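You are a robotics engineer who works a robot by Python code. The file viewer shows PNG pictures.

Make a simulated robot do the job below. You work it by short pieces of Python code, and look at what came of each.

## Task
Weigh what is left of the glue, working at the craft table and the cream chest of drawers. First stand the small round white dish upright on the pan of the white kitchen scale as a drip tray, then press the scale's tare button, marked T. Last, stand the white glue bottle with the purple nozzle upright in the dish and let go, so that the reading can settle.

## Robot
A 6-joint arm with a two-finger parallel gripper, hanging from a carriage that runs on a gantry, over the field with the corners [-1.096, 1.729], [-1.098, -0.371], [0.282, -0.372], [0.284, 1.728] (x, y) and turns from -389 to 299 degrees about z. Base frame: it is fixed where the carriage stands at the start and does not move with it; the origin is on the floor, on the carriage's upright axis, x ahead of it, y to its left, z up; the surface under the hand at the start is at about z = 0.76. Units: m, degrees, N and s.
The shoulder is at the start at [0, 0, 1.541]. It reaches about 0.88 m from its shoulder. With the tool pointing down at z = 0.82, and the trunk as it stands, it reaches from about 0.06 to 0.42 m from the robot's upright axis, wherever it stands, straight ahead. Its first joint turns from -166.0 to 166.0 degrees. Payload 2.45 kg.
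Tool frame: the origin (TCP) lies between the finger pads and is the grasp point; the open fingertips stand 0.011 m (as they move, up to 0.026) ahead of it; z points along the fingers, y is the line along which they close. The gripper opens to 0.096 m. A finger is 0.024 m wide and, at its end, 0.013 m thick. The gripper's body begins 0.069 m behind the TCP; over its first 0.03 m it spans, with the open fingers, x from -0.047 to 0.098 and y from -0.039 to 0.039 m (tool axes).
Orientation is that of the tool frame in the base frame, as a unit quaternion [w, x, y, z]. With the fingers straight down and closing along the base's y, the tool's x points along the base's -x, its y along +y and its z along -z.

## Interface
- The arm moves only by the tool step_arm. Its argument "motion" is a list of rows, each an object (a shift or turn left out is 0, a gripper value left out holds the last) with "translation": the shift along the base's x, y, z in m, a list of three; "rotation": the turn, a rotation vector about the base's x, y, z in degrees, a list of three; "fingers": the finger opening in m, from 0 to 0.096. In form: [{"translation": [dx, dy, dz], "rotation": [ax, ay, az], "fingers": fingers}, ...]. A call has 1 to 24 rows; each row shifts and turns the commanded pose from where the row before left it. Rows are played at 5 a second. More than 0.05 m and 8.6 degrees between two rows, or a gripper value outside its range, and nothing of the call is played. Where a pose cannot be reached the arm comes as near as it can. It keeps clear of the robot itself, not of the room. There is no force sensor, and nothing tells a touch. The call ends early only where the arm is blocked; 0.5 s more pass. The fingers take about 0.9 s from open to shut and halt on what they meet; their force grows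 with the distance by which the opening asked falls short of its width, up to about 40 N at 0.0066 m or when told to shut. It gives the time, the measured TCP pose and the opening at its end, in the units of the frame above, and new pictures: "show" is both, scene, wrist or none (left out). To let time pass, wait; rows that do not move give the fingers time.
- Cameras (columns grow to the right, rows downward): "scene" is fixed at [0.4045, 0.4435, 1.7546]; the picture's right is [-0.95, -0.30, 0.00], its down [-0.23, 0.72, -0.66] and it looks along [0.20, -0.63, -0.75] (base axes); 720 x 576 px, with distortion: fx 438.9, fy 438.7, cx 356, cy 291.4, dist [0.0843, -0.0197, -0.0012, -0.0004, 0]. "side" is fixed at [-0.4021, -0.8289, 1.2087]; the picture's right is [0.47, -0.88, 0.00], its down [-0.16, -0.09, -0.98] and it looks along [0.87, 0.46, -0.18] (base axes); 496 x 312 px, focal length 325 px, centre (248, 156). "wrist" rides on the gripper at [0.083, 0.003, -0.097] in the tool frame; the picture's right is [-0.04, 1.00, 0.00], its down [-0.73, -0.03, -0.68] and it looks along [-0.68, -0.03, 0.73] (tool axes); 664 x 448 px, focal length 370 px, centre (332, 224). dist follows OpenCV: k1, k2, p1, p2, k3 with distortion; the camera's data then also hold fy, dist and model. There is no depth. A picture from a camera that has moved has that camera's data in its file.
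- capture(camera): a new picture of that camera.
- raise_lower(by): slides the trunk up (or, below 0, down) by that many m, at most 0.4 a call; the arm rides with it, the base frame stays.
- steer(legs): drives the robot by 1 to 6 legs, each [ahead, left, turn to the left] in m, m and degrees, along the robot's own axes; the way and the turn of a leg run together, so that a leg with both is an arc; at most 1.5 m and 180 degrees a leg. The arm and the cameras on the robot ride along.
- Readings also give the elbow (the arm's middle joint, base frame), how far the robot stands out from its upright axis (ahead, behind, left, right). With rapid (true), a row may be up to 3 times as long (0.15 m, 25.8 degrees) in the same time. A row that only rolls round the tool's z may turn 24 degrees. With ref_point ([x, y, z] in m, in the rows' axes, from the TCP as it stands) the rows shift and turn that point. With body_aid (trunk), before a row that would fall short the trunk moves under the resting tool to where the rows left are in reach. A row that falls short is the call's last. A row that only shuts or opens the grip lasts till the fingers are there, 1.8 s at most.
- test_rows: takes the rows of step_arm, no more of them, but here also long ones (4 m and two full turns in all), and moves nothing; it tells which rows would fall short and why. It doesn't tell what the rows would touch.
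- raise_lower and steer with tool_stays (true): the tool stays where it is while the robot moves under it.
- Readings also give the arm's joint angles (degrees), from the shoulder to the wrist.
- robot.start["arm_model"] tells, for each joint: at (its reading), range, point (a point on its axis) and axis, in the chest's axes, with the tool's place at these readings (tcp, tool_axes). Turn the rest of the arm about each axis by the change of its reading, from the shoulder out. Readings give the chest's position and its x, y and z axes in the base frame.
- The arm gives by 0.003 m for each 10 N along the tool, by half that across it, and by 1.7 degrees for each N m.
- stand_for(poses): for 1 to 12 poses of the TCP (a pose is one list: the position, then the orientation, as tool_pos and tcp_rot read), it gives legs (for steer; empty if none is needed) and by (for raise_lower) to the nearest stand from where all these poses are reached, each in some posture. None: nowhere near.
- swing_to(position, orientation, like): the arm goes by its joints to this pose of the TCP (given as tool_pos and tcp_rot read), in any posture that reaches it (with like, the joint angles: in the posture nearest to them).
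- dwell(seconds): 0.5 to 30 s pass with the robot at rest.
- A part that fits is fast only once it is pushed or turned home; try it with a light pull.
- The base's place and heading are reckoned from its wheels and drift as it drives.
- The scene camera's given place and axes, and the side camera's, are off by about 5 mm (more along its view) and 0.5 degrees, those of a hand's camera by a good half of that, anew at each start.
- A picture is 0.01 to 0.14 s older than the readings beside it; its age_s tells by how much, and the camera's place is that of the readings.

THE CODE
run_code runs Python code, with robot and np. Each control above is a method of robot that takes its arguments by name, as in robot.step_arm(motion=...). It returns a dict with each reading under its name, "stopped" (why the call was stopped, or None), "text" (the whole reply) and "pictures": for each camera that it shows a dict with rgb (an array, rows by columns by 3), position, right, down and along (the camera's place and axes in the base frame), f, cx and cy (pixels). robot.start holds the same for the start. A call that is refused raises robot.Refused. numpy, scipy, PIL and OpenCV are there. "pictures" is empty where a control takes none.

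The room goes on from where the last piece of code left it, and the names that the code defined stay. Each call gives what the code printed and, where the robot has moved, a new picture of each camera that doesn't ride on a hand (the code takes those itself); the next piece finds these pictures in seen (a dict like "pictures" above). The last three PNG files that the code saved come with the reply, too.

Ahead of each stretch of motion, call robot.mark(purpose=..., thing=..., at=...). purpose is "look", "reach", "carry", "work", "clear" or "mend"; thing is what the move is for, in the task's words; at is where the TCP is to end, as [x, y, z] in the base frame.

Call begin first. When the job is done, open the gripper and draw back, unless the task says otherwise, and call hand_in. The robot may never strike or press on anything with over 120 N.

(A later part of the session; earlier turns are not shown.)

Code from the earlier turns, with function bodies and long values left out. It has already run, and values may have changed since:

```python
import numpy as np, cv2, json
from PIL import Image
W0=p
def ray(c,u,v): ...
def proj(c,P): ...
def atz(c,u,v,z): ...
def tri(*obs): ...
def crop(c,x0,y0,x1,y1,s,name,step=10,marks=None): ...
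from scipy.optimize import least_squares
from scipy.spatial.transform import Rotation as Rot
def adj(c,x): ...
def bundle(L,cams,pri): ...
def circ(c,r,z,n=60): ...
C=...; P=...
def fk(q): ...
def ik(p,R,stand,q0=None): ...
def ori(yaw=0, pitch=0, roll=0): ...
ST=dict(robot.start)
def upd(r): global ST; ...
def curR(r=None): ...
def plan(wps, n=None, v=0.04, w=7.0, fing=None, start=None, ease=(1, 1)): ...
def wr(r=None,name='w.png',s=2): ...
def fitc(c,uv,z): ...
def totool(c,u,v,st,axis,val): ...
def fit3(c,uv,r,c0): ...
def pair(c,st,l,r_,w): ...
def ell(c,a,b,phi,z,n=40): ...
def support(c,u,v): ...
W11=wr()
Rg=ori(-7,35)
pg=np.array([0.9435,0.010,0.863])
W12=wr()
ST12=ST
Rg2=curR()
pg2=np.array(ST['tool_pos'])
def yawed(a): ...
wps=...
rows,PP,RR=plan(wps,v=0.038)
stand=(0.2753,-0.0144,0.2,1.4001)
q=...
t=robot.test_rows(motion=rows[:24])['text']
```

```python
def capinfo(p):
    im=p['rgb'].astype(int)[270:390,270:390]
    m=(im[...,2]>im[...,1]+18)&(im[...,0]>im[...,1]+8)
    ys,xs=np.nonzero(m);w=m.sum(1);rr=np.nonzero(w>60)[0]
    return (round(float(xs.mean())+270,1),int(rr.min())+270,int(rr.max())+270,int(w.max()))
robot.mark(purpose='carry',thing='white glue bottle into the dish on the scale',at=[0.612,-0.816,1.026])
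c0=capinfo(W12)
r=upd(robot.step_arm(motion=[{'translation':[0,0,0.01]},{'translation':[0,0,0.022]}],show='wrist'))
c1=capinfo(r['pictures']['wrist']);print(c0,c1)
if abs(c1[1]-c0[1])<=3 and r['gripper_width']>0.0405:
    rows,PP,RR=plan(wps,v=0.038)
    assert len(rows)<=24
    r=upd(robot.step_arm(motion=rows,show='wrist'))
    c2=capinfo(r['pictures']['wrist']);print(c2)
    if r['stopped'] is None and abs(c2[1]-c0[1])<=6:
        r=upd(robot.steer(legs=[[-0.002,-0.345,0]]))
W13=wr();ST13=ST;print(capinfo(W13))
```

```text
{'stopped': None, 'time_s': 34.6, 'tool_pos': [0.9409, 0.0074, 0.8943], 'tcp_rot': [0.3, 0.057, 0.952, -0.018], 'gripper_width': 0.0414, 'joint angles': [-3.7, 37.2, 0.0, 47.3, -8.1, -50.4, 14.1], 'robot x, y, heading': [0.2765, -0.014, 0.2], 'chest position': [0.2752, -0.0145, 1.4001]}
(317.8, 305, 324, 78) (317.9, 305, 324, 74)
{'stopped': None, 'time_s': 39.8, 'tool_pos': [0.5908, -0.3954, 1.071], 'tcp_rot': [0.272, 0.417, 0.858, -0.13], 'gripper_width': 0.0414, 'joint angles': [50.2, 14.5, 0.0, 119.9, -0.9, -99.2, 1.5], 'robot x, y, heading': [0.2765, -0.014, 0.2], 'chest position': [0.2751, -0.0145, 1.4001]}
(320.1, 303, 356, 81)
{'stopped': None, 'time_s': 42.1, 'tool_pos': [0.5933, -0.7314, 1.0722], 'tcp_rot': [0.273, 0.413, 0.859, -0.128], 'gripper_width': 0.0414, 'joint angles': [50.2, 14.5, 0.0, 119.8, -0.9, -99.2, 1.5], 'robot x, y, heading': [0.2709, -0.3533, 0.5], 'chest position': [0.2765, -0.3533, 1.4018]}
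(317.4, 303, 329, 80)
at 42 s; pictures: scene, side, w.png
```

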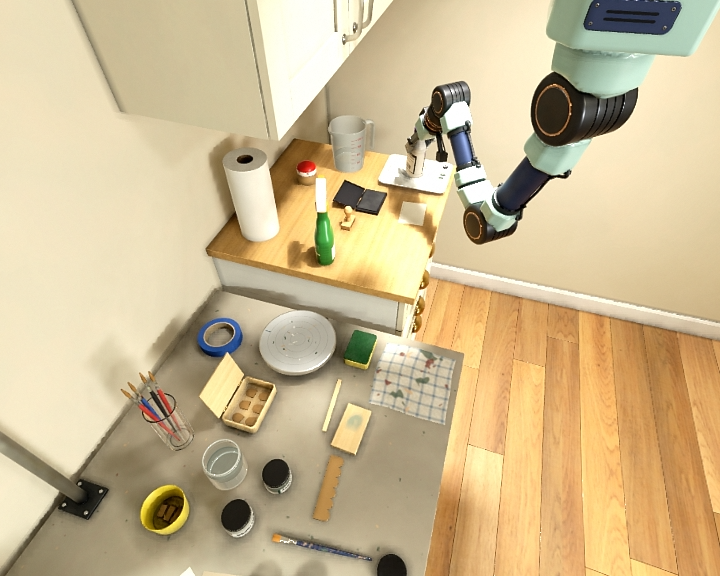

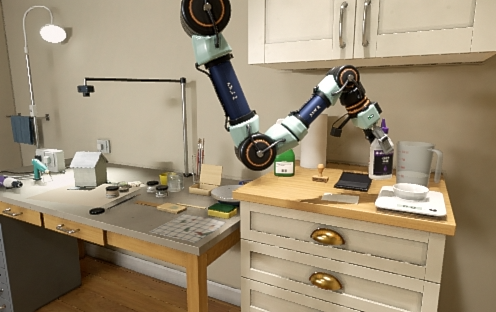

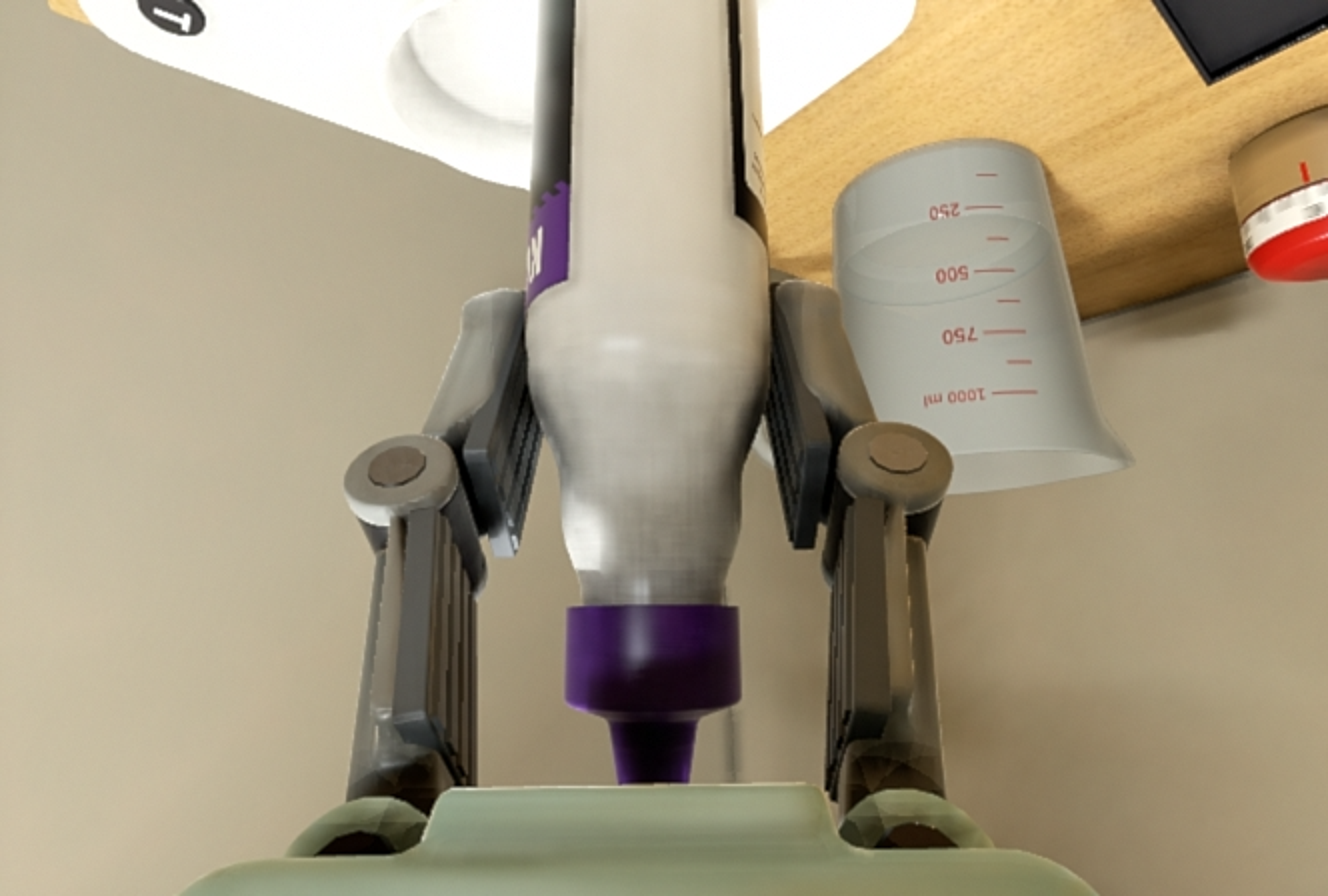

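```python
S13=seen['scene'];D13=seen['side']
crop(D13,355,110,450,220,10,'a.png')
crop(S13,385,120,460,200,13,'b.png')
im=np.hstack([cv2.resize(w['rgb'][270:400,260:390],None,fx=5,fy=5,interpolation=cv2.INTER_CUBIC) for w in(W12,W13)])
Image.fromarray(im).save('c.png')
def edges(p,v,u0,u1):
    row=p['rgb'][v-1:v+2].astype(float).mean(0)[:,1];gr=np.abs(np.diff(row));out=[]
    for u in(u0,u1):
        k=u-6+np.argmax(gr[u-6:u+6]);w=gr[k-2:k+3];out.append((w*np.arange(k-2,k+3)).sum()/w.sum()+.5)
    return np.round(out,2),round(out[1]-out[0],2)
for v in(312,325,340): print(v,edges(W12,v,284,369),edges(W13,v,284,369))
for v in(370,385): print(v,edges(W12,v,308,346),edges(W13,v,308,346))
for v in(5,30,60,90,120): print(v,edges(W13,v,267,381))
print('button',atz(W13,86,9.5,.9223))
```

```text
312 (array([284.53, 368.46]), np.float64(83.93)) (array([283.08, 368.96]), np.float64(85.88))
325 (array([284.14, 369.01]), np.float64(84.87)) (array([282.84, 369.2 ]), np.float64(86.35))
340 (array([283.78, 369.26]), np.float64(85.49)) (array([282.58, 369.93]), np.float64(87.35))
370 (array([306.42, 346.31]), np.float64(39.9)) (array([305.71, 346.49]), np.float64(40.78))
385 (array([308.72, 344.25]), np.float64(35.54)) (array([307.99, 344.66]), np.float64(36.66))
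5 (array([269.8 , 377.86]), np.float64(108.05))
30 (array([268.87, 378.9 ]), np.float64(110.03))
60 (array([267.06, 379.93]), np.float64(112.87))
90 (array([265.14, 380.4 ]), np.float64(115.26))
120 (array([269.97, 383.05]), np.float64(113.07))
button [ 0.51818221 -0.87749789  0.9223    ]
at 42 s; pictures: a.png, b.png, c.png
```

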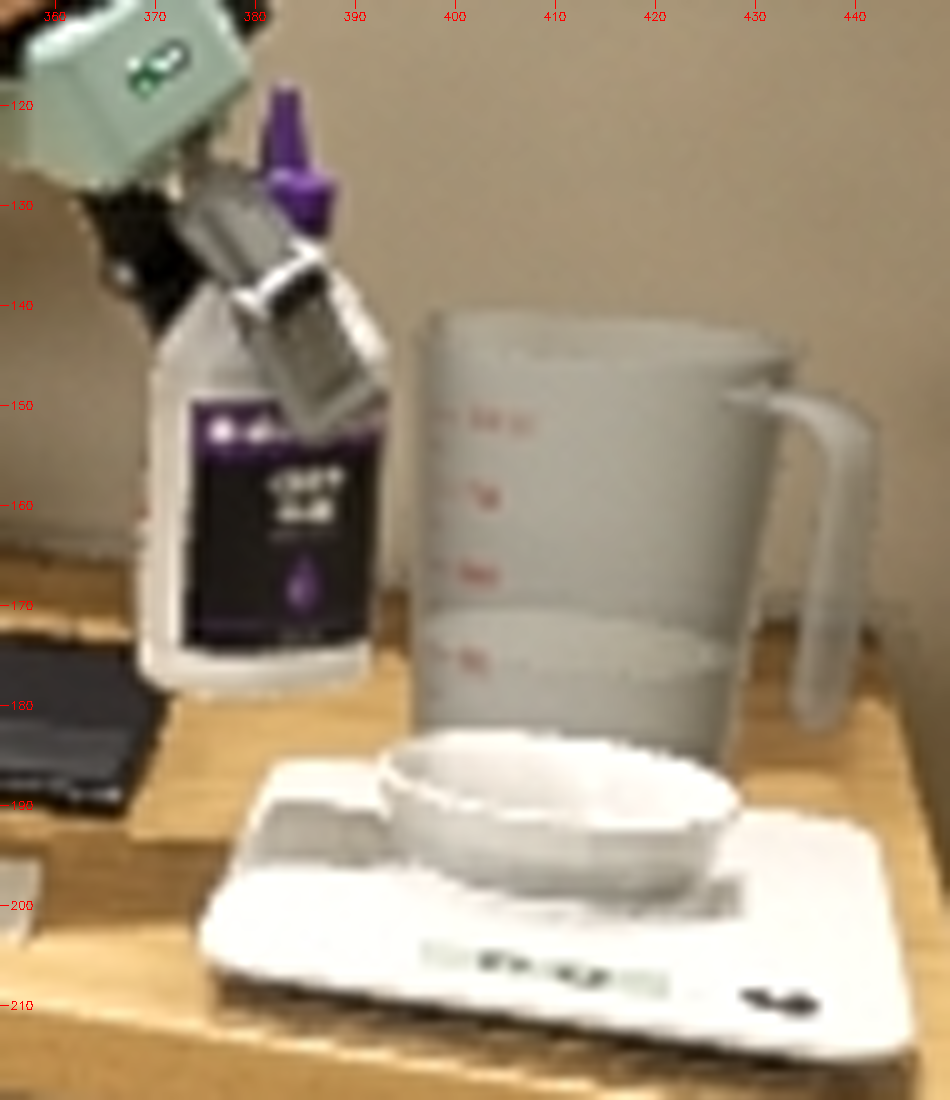

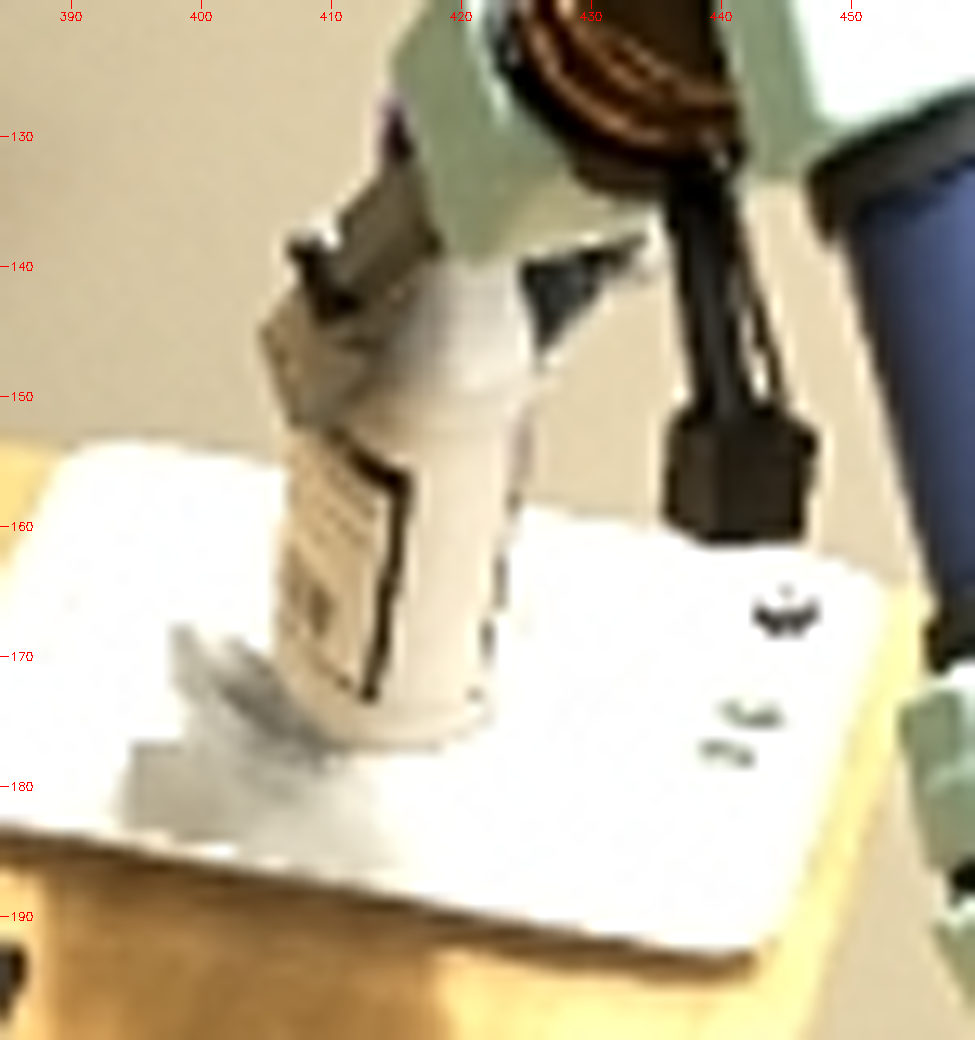

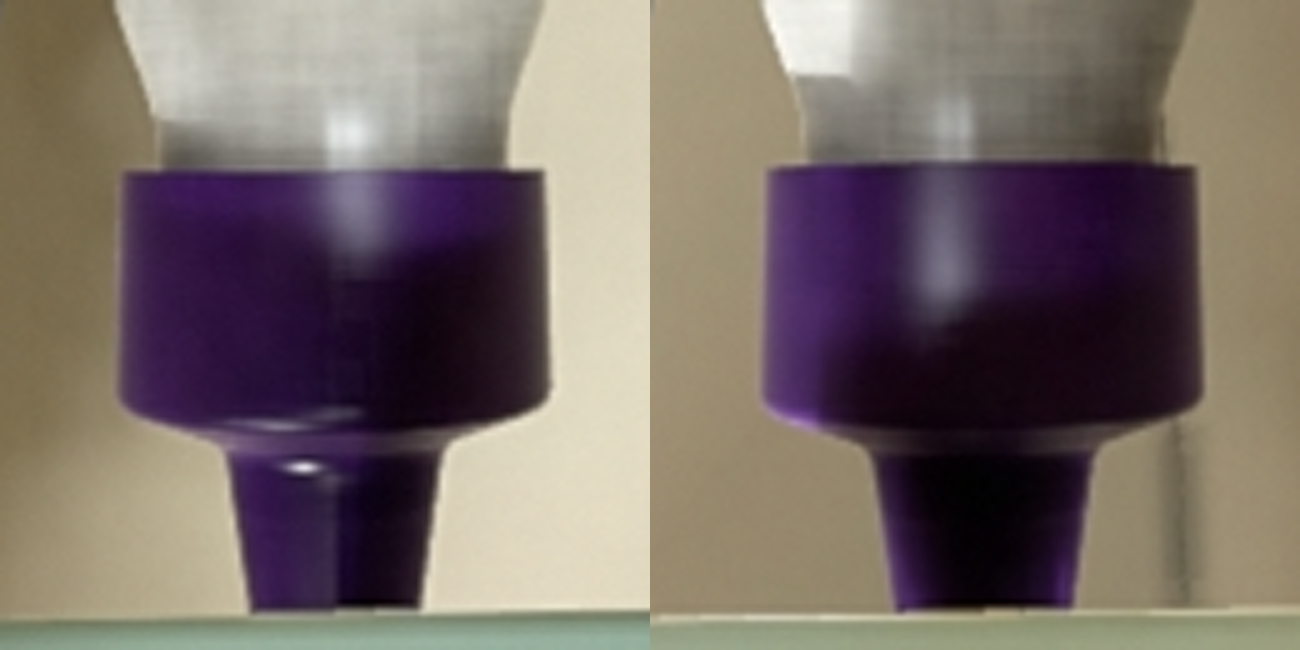

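```python
R13=curR(ST13);p13=np.array(ST13['tool_pos']);R12=curR(ST12);p12=np.array(ST12['tool_pos'])
foot_t=R12.T@(np.array([.9465,.0083,.761])-p12);ax_t=R12.T@[0,0,1]
print('nominal foot now',p13+R13@foot_t,R13@ax_t)
yaw=-51.4
def model(x,h,n=120,sh=2.3):
    f=np.array(x[:3]);Rb_=Rot.from_euler('z',yaw,degrees=True).as_matrix()@Rot.from_euler('yx',[x[3],x[4]],degrees=True).as_matrix()
    t=np.linspace(0,2*np.pi,n,endpoint=False);c,s=np.cos(t),np.sin(t)
    if h>0.12: a=b=x[7];e=1
    else: a,b=x[5],x[6];e=2/sh
    Q=np.stack([a*np.sign(c)*abs(c)**e,b*np.sign(s)*abs(s)**e,np.full(n,h)],1)
    return f+Q@Rb_.T,f+Rb_@[0,0,h]
def sil(c,x,h0,h1,v,side):
    A=proj(c,model(x,h0)[0]);B=proj(c,model(x,h1)[0]);t=(v-A[:,1])/(B[:,1]-A[:,1]);u=A[:,0]+t*(B[:,0]-A[:,0])
    return u.min() if side<0 else u.max()
obs=[(C['D'],369.7,147,-1,.4),(C['D'],368.3,174,-1,.4),(C['D'],393.3,146,1,.4),(C['D'],391.4,175,1,.4),
(C['S'],406.6,155,-1,.5),(C['S'],405.6,167,-1,.5),(C['S'],425.6,149,1,.5),(C['S'],422.2,173,1,.5),
(W13,269.8,5,-1,1),(W13,377.9,5,1,1),(W13,267.1,60,-1,1),(W13,379.9,60,1,1),(W13,265.1,90,-1,1),(W13,380.6,90,1,1)]
def f(x):
    r=[(sil(c,x,0,.09,v,s)-u)/w for c,u,v,s,w in obs]
    r+=list((proj(C['D'],model(x,.1776)[1])[0]-[383,118.2])/.4)
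    r+=[(sil(W13,x,.13,.15,325,-1)-282.84)/.7,(sil(W13,x,.13,.15,325,1)-369.2)/.7,(x[7]-.01435)/.0002,(x[6]-.0218)/.0004]
    r+=[(proj(C['D'],model(x,0)[0])[:,1].max()-179.2)/.5]
    return np.array(r)
x0=np.r_[p13+R13@foot_t,0,0,.034,.022,.0144]
s=least_squares(f,x0,x_scale=[.001]*3+[1,1]+[.001]*3);xb=s.x;print(xb.round(4),s.fun.round(1))
pts=np.r_[model(xb,0,40)[0],model(xb,.09,40)[0],[model(xb,.1776)[1]],circ([.6144,-.8198],.0473,.9483,40)]
crop(D13,355,110,450,220,10,'a.png',marks=proj(C['D'],pts))
crop(S13,385,120,460,200,13,'b.png',marks=proj(C['S'],pts))
crop(W13,170,0,400,120,5,'c.png',marks=proj(W13,np.r_[circ([.6144,-.8198],.0473,.9483,80),circ([.6144,-.8198],.040,.924,80)]))
```

```text
nominal foot now [ 0.5978182  -0.7339272   0.97081061] [-0.00451362 -0.00325194  0.99998453]
[ 0.5994 -0.7391  0.9703 -1.6553  0.9543  0.0336  0.0217  0.0145] [-0.2 -0.  -0.2 -0.1  0.6 -0.6  0.7 -0.8 -0.7 -0.5 -0.1  0.   0.8  0.7
  0.1 -1.5  0.3 -0.5  0.6 -0.3  2. ]
at 42 s; pictures: a.png, b.png, c.png
```

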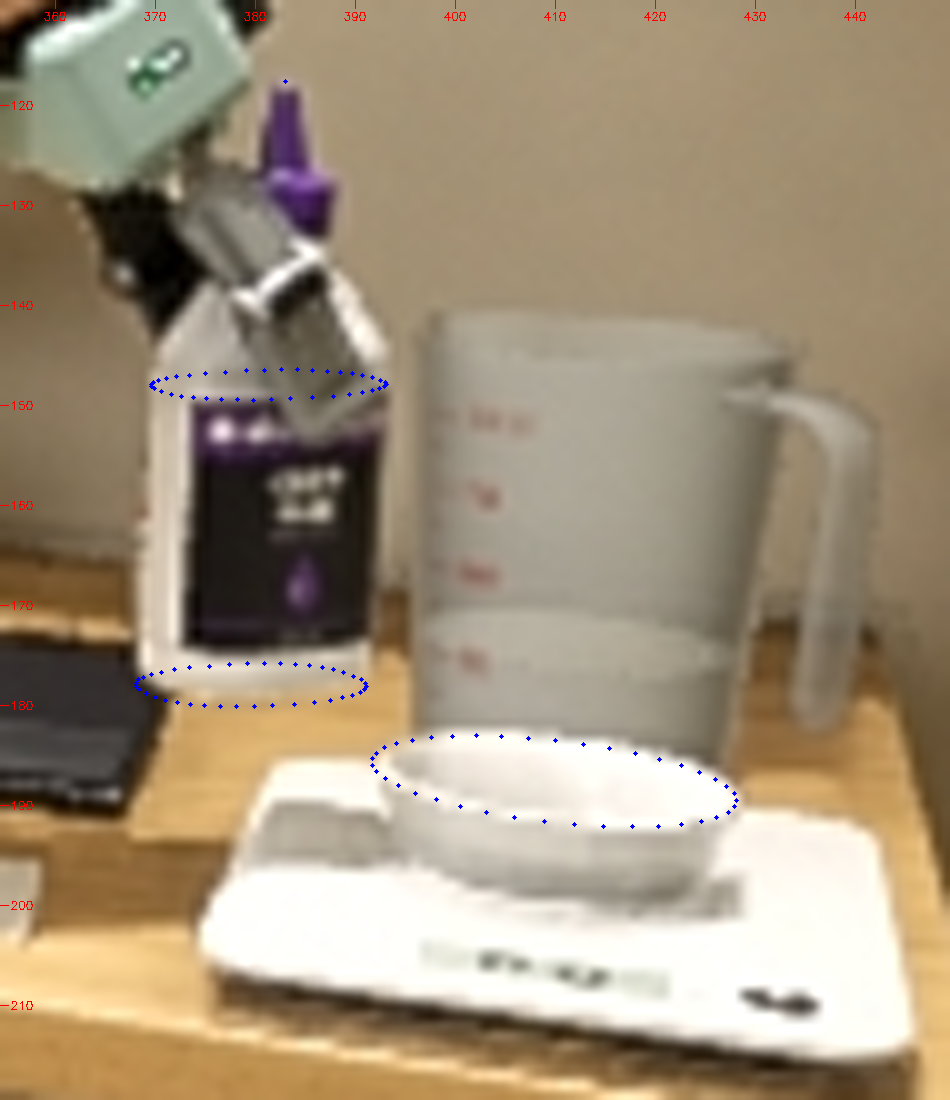

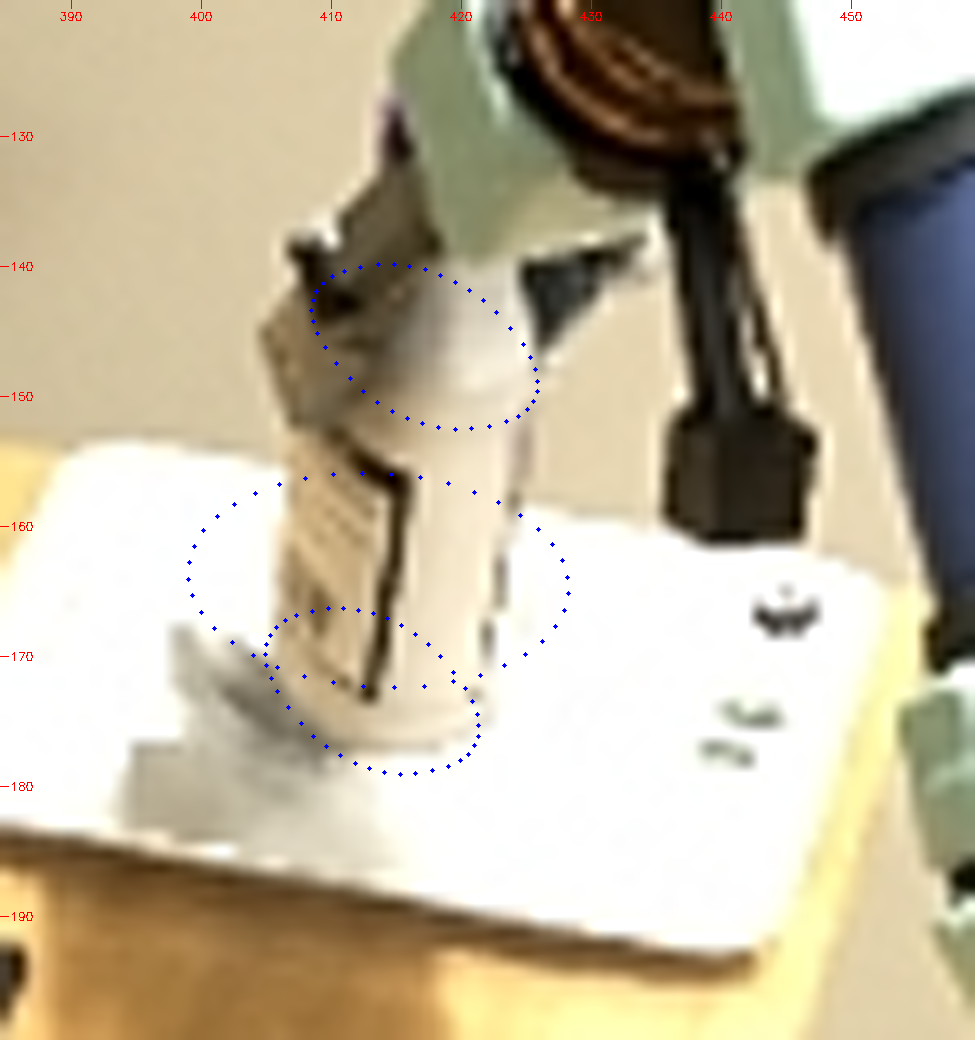

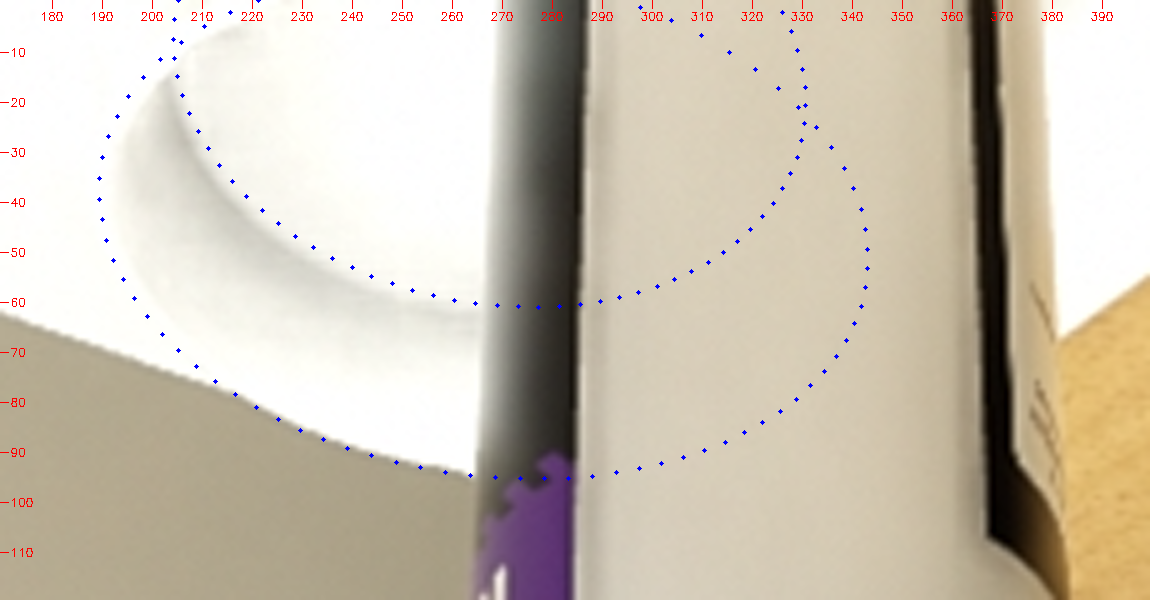

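```python
Rz=Rot.from_euler('z',yaw,degrees=True)
corr=(Rz*Rot.from_euler('yx',[1.7,-0.5],degrees=True)*Rz.inv()).as_matrix()
Rf=corr@R13
off=corr@(np.array([xb[0],xb[1],0.9708])-p13)
tgt=np.array([0.6144,-0.8200,0.9255])-off;print(off,tgt)
rows,PP,RR=plan([(tgt+[-0.001,0.008,0.040],Rf),(tgt+[0,0,0.028],Rf),(tgt,Rf)],n=10)
print([np.round(p+off,3).tolist() for p in PP])
t=robot.test_rows(motion=rows)['text'];print(len(rows),t)
assert 'every row' in t
r=upd(robot.step_arm(motion=rows))
W14=wr();ST14=ST
D14=robot.capture(camera='side')['pictures']['side']
crop(D14,365,120,460,225,10,'a.png')
```

```text
[ 0.00353562 -0.00588529 -0.10164257] [ 0.61086438 -0.81411471  1.02714257]
[[0.597, -0.737, 0.971], [0.598, -0.744, 0.971], [0.602, -0.758, 0.97], [0.606, -0.775, 0.97], [0.609, -0.789, 0.969], [0.612, -0.802, 0.967], [0.613, -0.813, 0.965], [0.614, -0.82, 0.952], [0.614, -0.82, 0.938], [0.614, -0.82, 0.929], [0.614, -0.82, 0.926]]
10 every row is in reach
{'stopped': None, 'time_s': 45.3, 'tool_pos': [0.6101, -0.814, 1.0271], 'tcp_rot': [0.258, 0.414, 0.864, -0.126], 'gripper_width': 0.0414, 'joint angles': [55.1, 22.3, 0.0, 98.7, 1.5, -87.6, -2.8], 'robot x, y, heading': [0.2709, -0.3538, 0.5], 'chest position': [0.276, -0.3544, 1.4005]}
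at 45 s; pictures: scene, side, w.png, a.png
```

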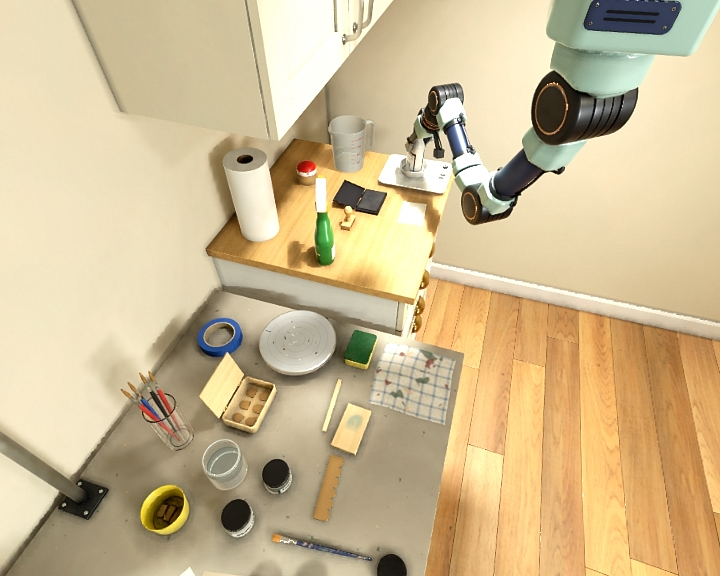

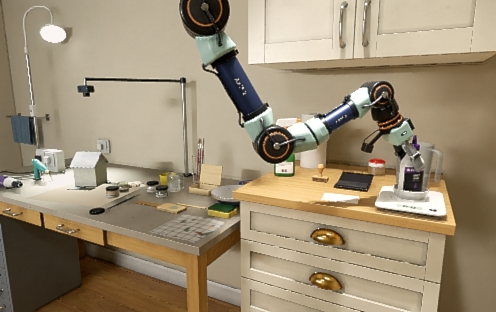

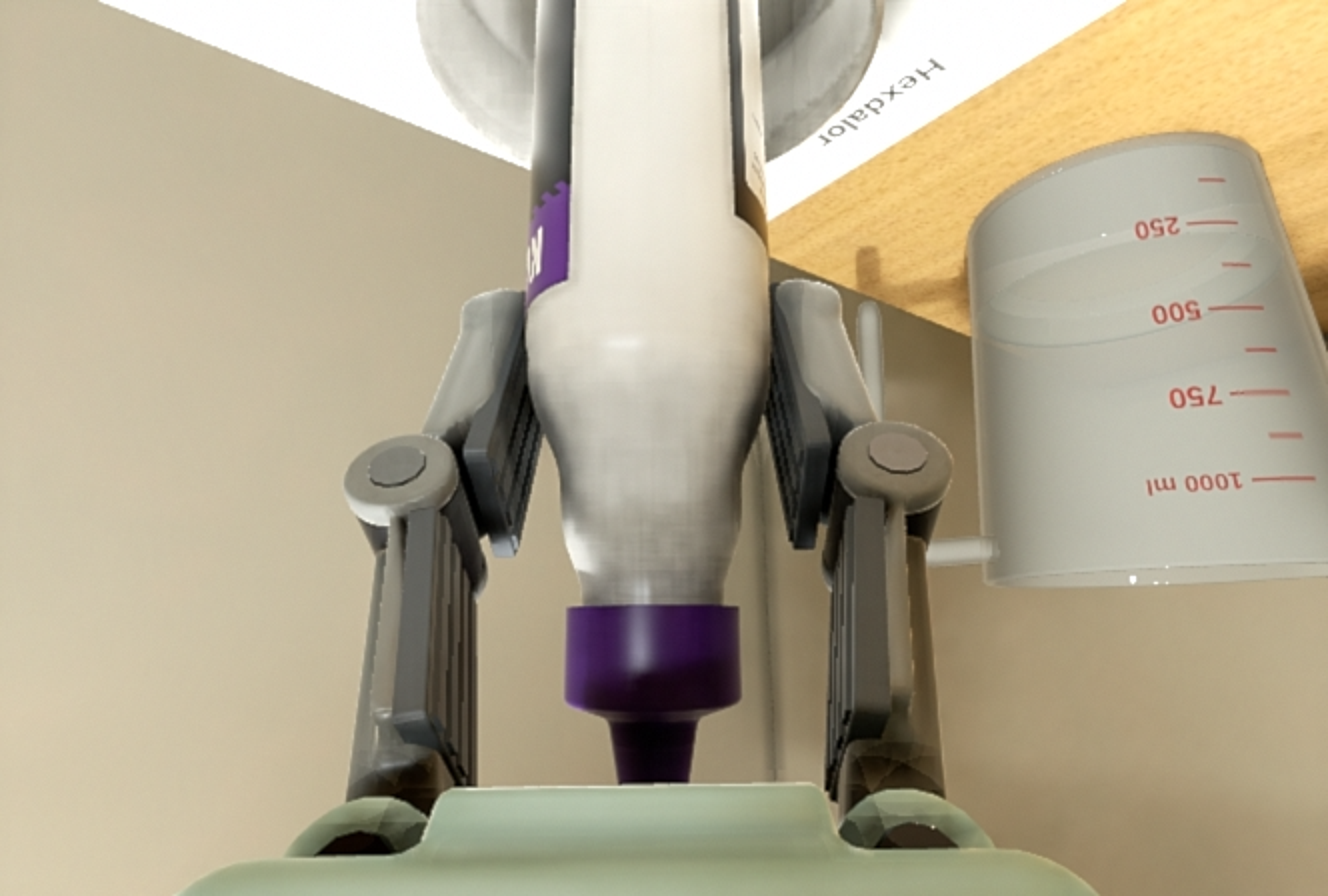

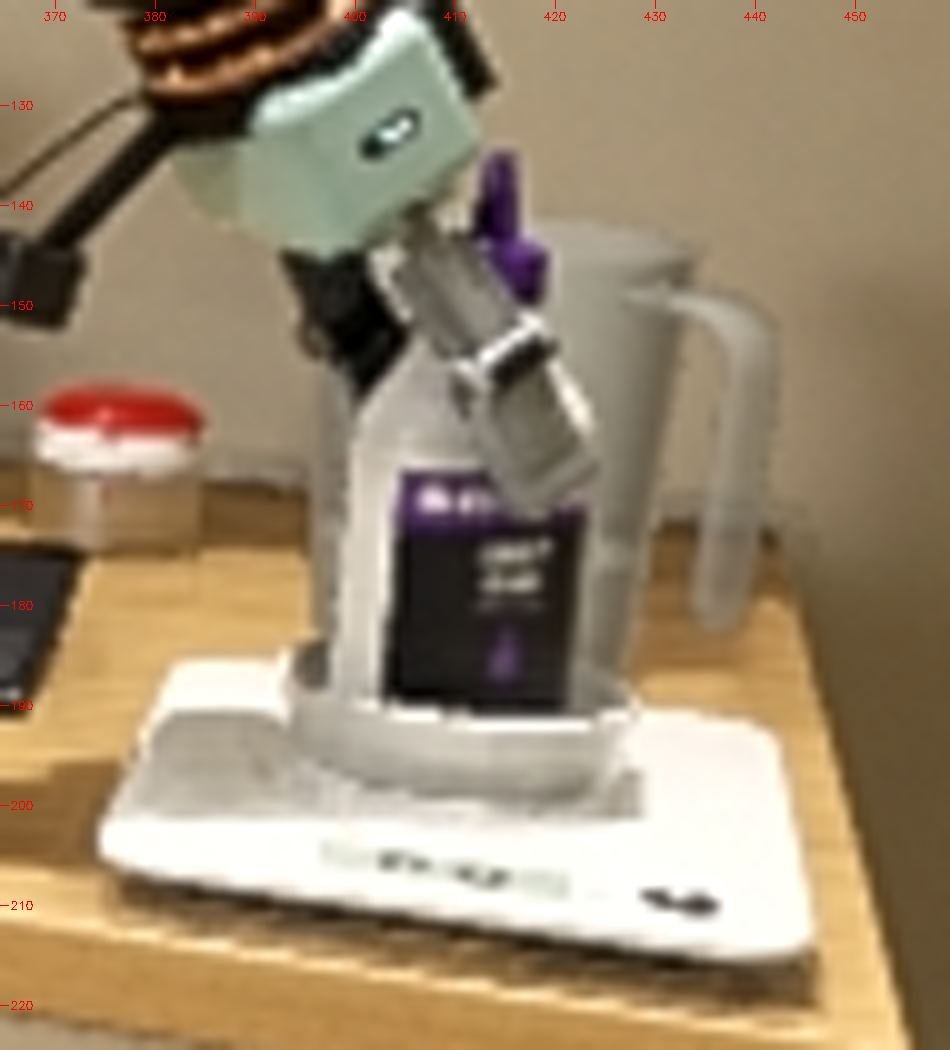

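```python
r=upd(robot.step_arm(motion=[{'translation':[0.0006,-0.001,-0.003]},{}],show='wrist'))
W15=r['pictures']['wrist'];print(capinfo(W14),capinfo(W15))
D15=robot.capture(camera='side')['pictures']['side']
Image.fromarray(np.vstack([cv2.resize(d['rgb'][180:220,380:450],None,fx=14,fy=14,interpolation=cv2.INTER_CUBIC) for d in(D14,D15)])).save('a.png')
Image.fromarray(W15['rgb']).save('w.png')
```

```text
{'stopped': None, 'time_s': 45.7, 'tool_pos': [0.6125, -0.8137, 1.0255], 'tcp_rot': [0.258, 0.414, 0.864, -0.126], 'gripper_width': 0.0414, 'joint angles': [55.0, 22.3, 0.0, 98.2, 1.4, -87.1, -2.8], 'robot x, y, heading': [0.2709, -0.3538, 0.5], 'chest position': [0.276, -0.3545, 1.4005]}
(319.4, 303, 335, 82) (319.3, 303, 333, 82)
at 46 s; pictures: scene, side, a.png, w.png
```

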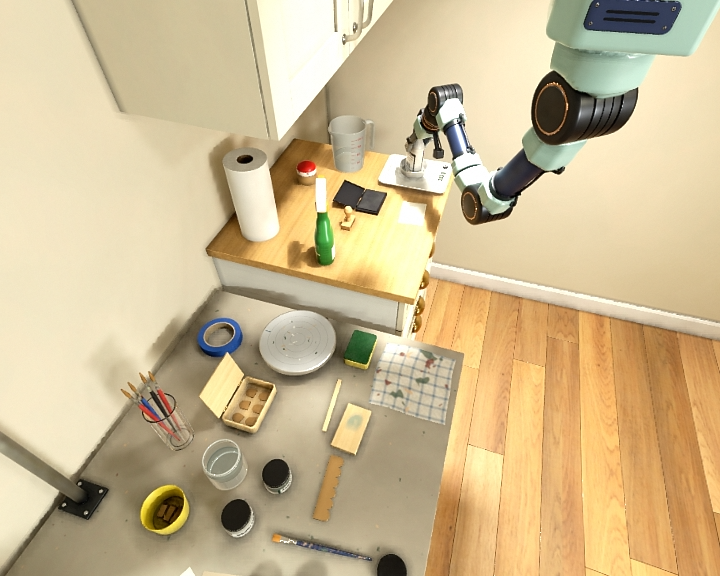

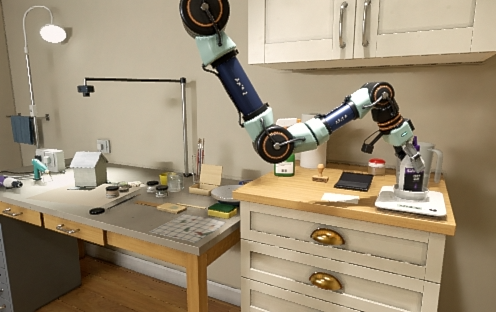

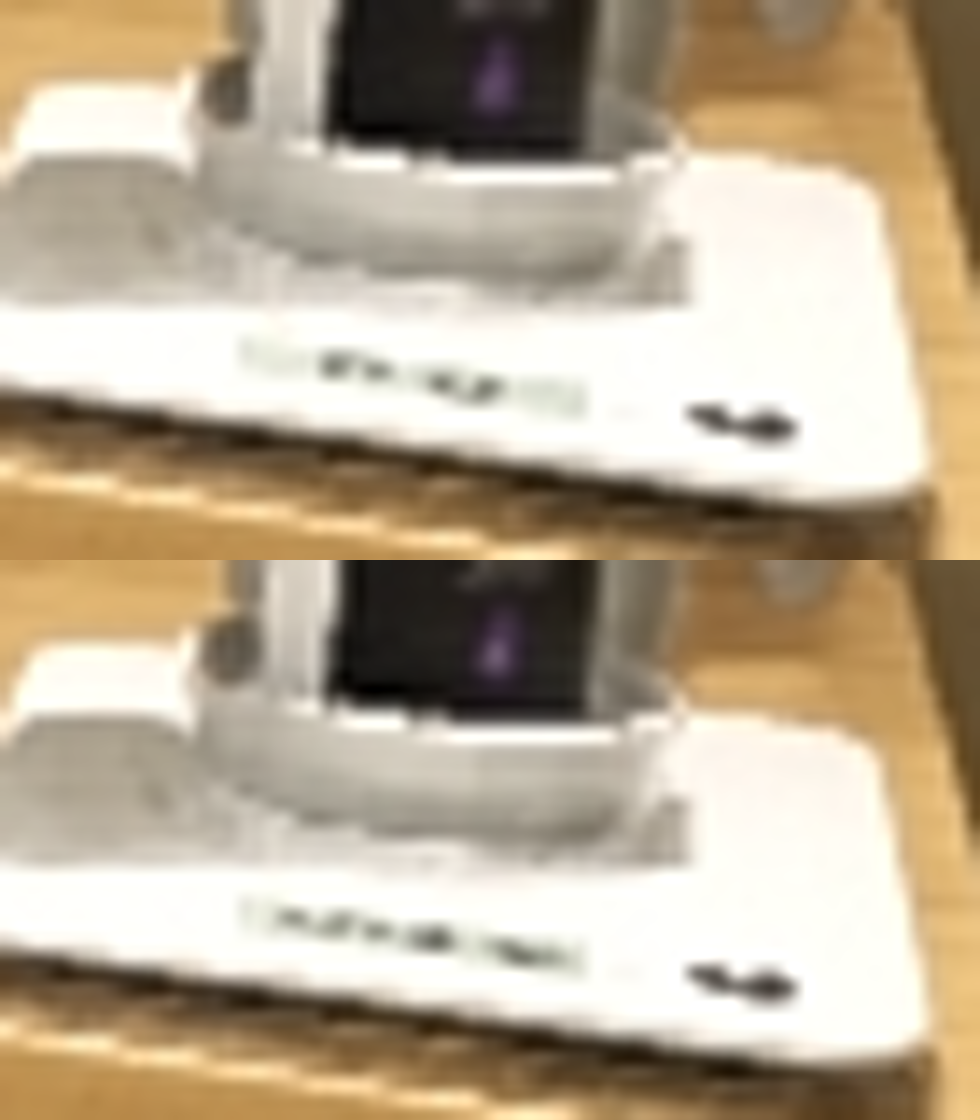

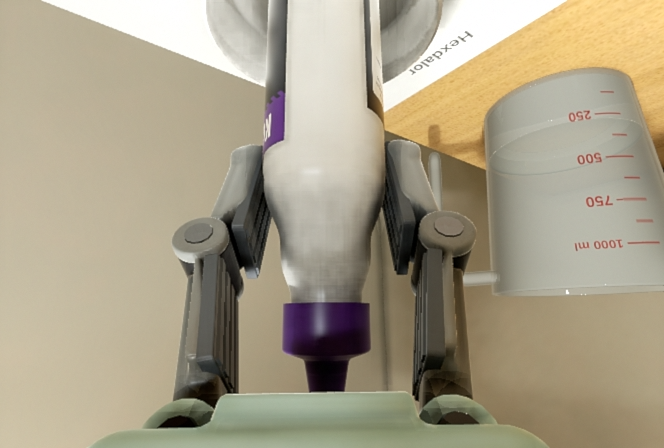

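```python
p0=np.array(ST['tool_pos']);R0=curR();h=R0[:,2].copy();h[2]=0;h/=np.linalg.norm(h)
pe=p0-0.15*h+[0,0,0.037]
robot.mark(purpose='clear',thing='white glue bottle',at=pe.round(3).tolist())
rows=[{'fingers':0.05},{'fingers':0.066},{'fingers':0.082},{}]
rr,_,_=plan([(p0-0.04*h+[0,0,0.022],R0),(pe,R0)],n=7,fing=(0.082,0.096,0,0.5))
rows+=rr
t=robot.test_rows(motion=rows)['text'];print(len(rows),t)
assert 'every row' in t
r=upd(robot.step_arm(motion=rows,show='wrist'))
Wa=r['pictures']['wrist']
r=upd(robot.dwell(seconds=2.5))
W16=wr()
Image.fromarray(np.hstack([cv2.resize(w['rgb'][0:150,100:330][::-1,::-1],None,fx=3,fy=3,interpolation=cv2.INTER_CUBIC) for w in(Wa,W16)])).save('b.png')
D16=robot.capture(camera='side')['pictures']['side']
crop(D16,365,120,460,225,10,'a.png')
```

```text
11 every row is in reach
{'stopped': None, 'time_s': 48.9, 'tool_pos': [0.5176, -0.6965, 1.0618], 'tcp_rot': [0.26, 0.413, 0.863, -0.128], 'gripper_width': 0.0944, 'joint angles': [56.6, 4.2, 0.0, 132.4, 2.3, -102.9, -3.5], 'robot x, y, heading': [0.2709, -0.3538, 0.5], 'chest position': [0.276, -0.3545, 1.4005]}
{'stopped': None, 'time_s': 51.4, 'tool_pos': [0.5179, -0.6968, 1.0617], 'tcp_rot': [0.259, 0.413, 0.863, -0.128], 'gripper_width': 0.0944, 'joint angles': [56.6, 4.3, 0.0, 132.3, 2.3, -103.0, -3.5], 'robot x, y, heading': [0.2709, -0.3538, 0.5], 'chest position': [0.276, -0.3545, 1.4005]}
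at 51 s; pictures: scene, side, w.png, b.png, a.png
```

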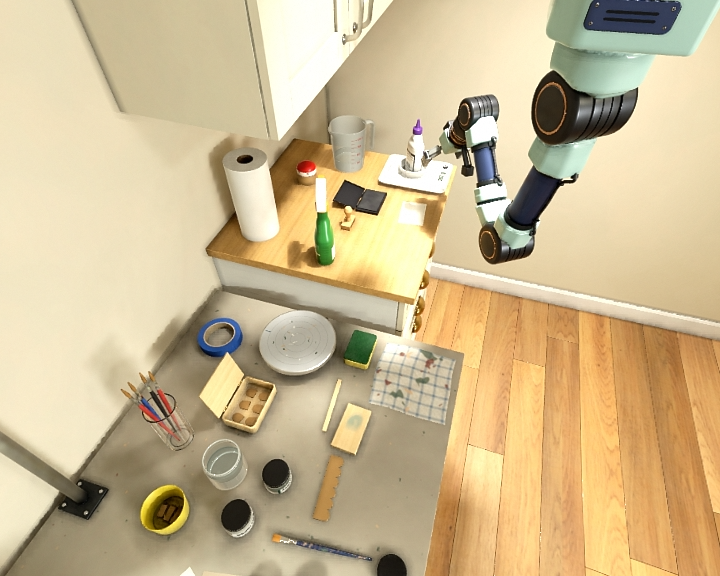

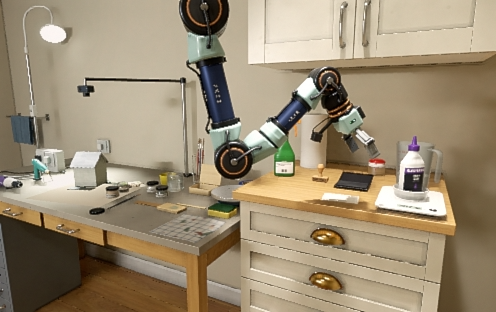

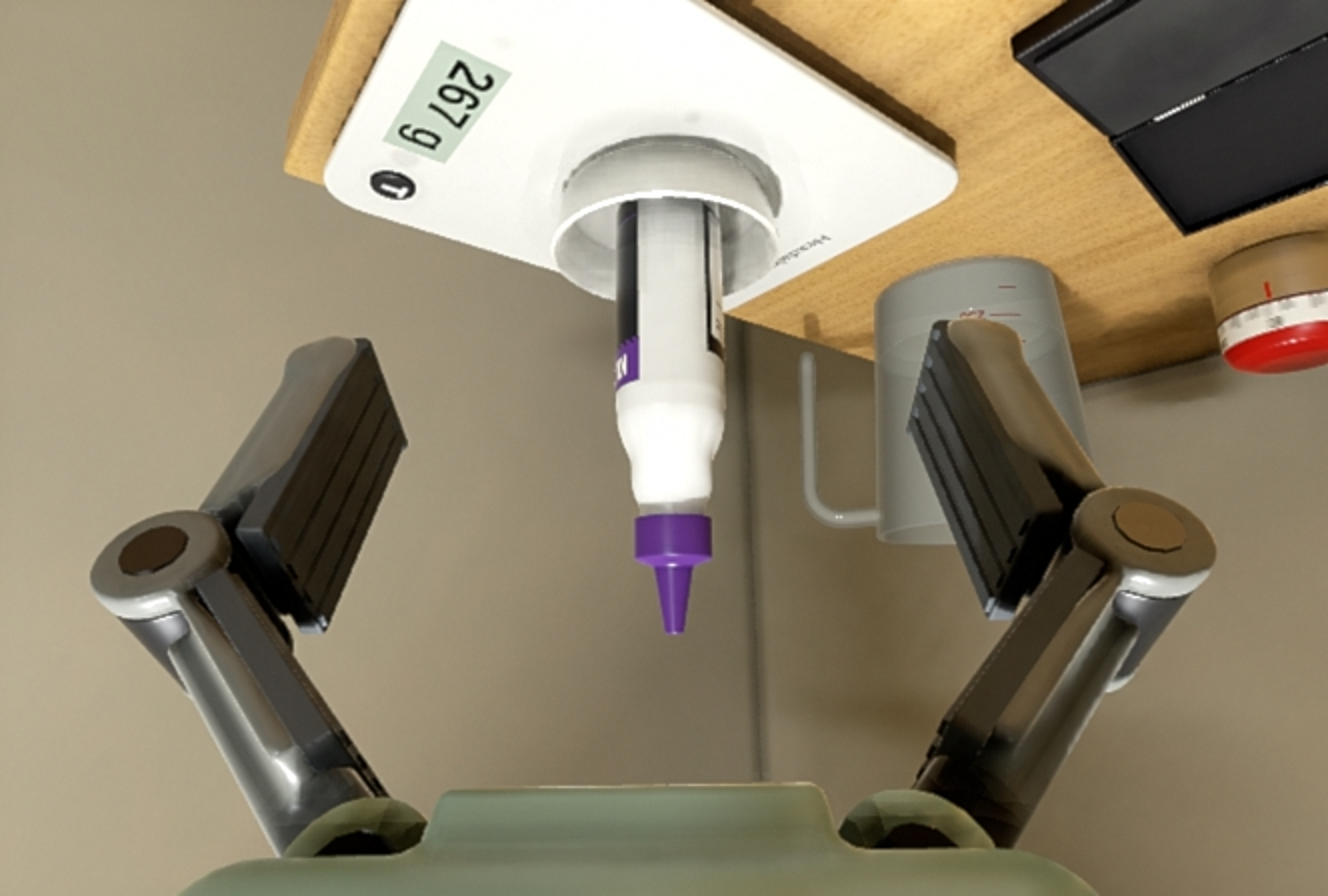

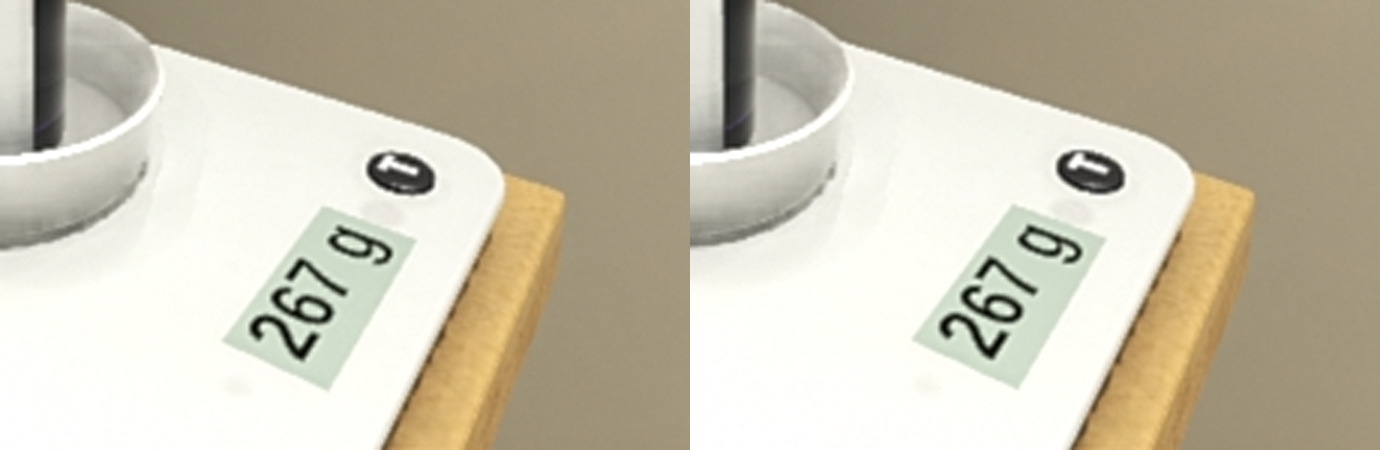

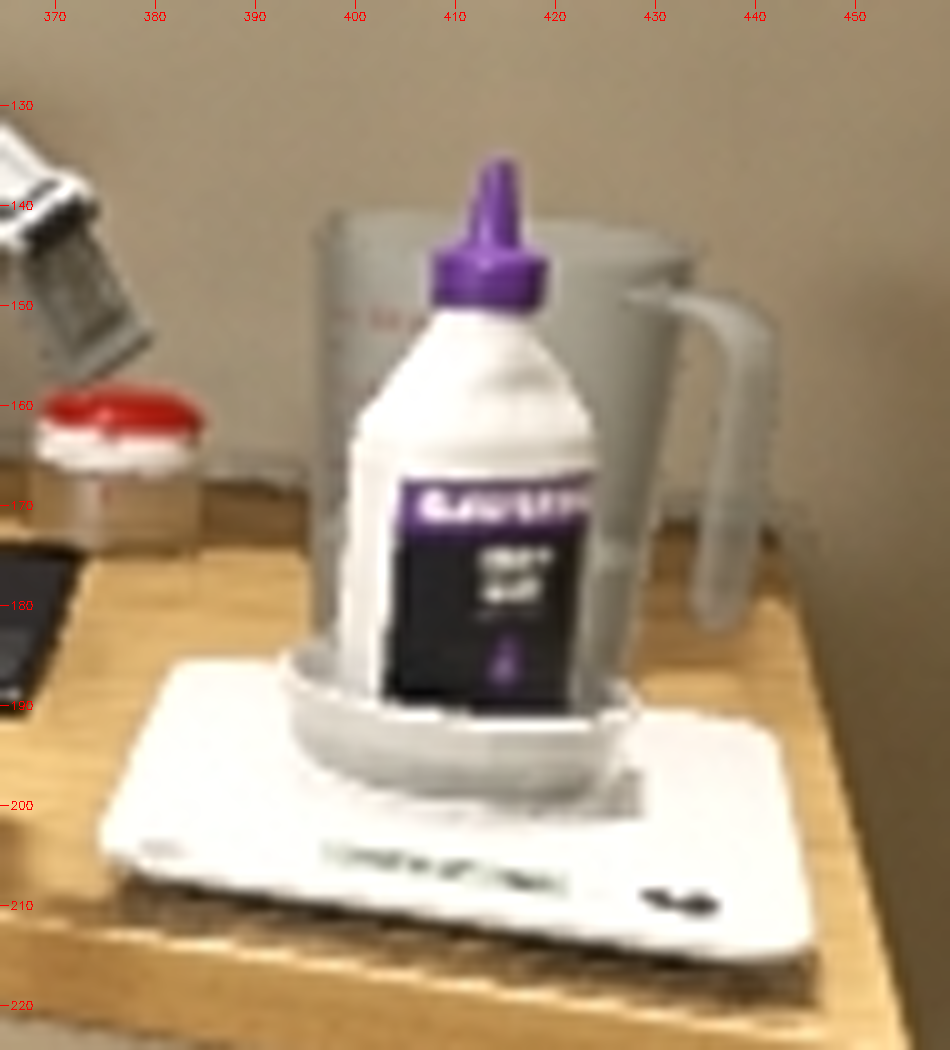

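Request:
hand_in()

```text
Handed in.
```

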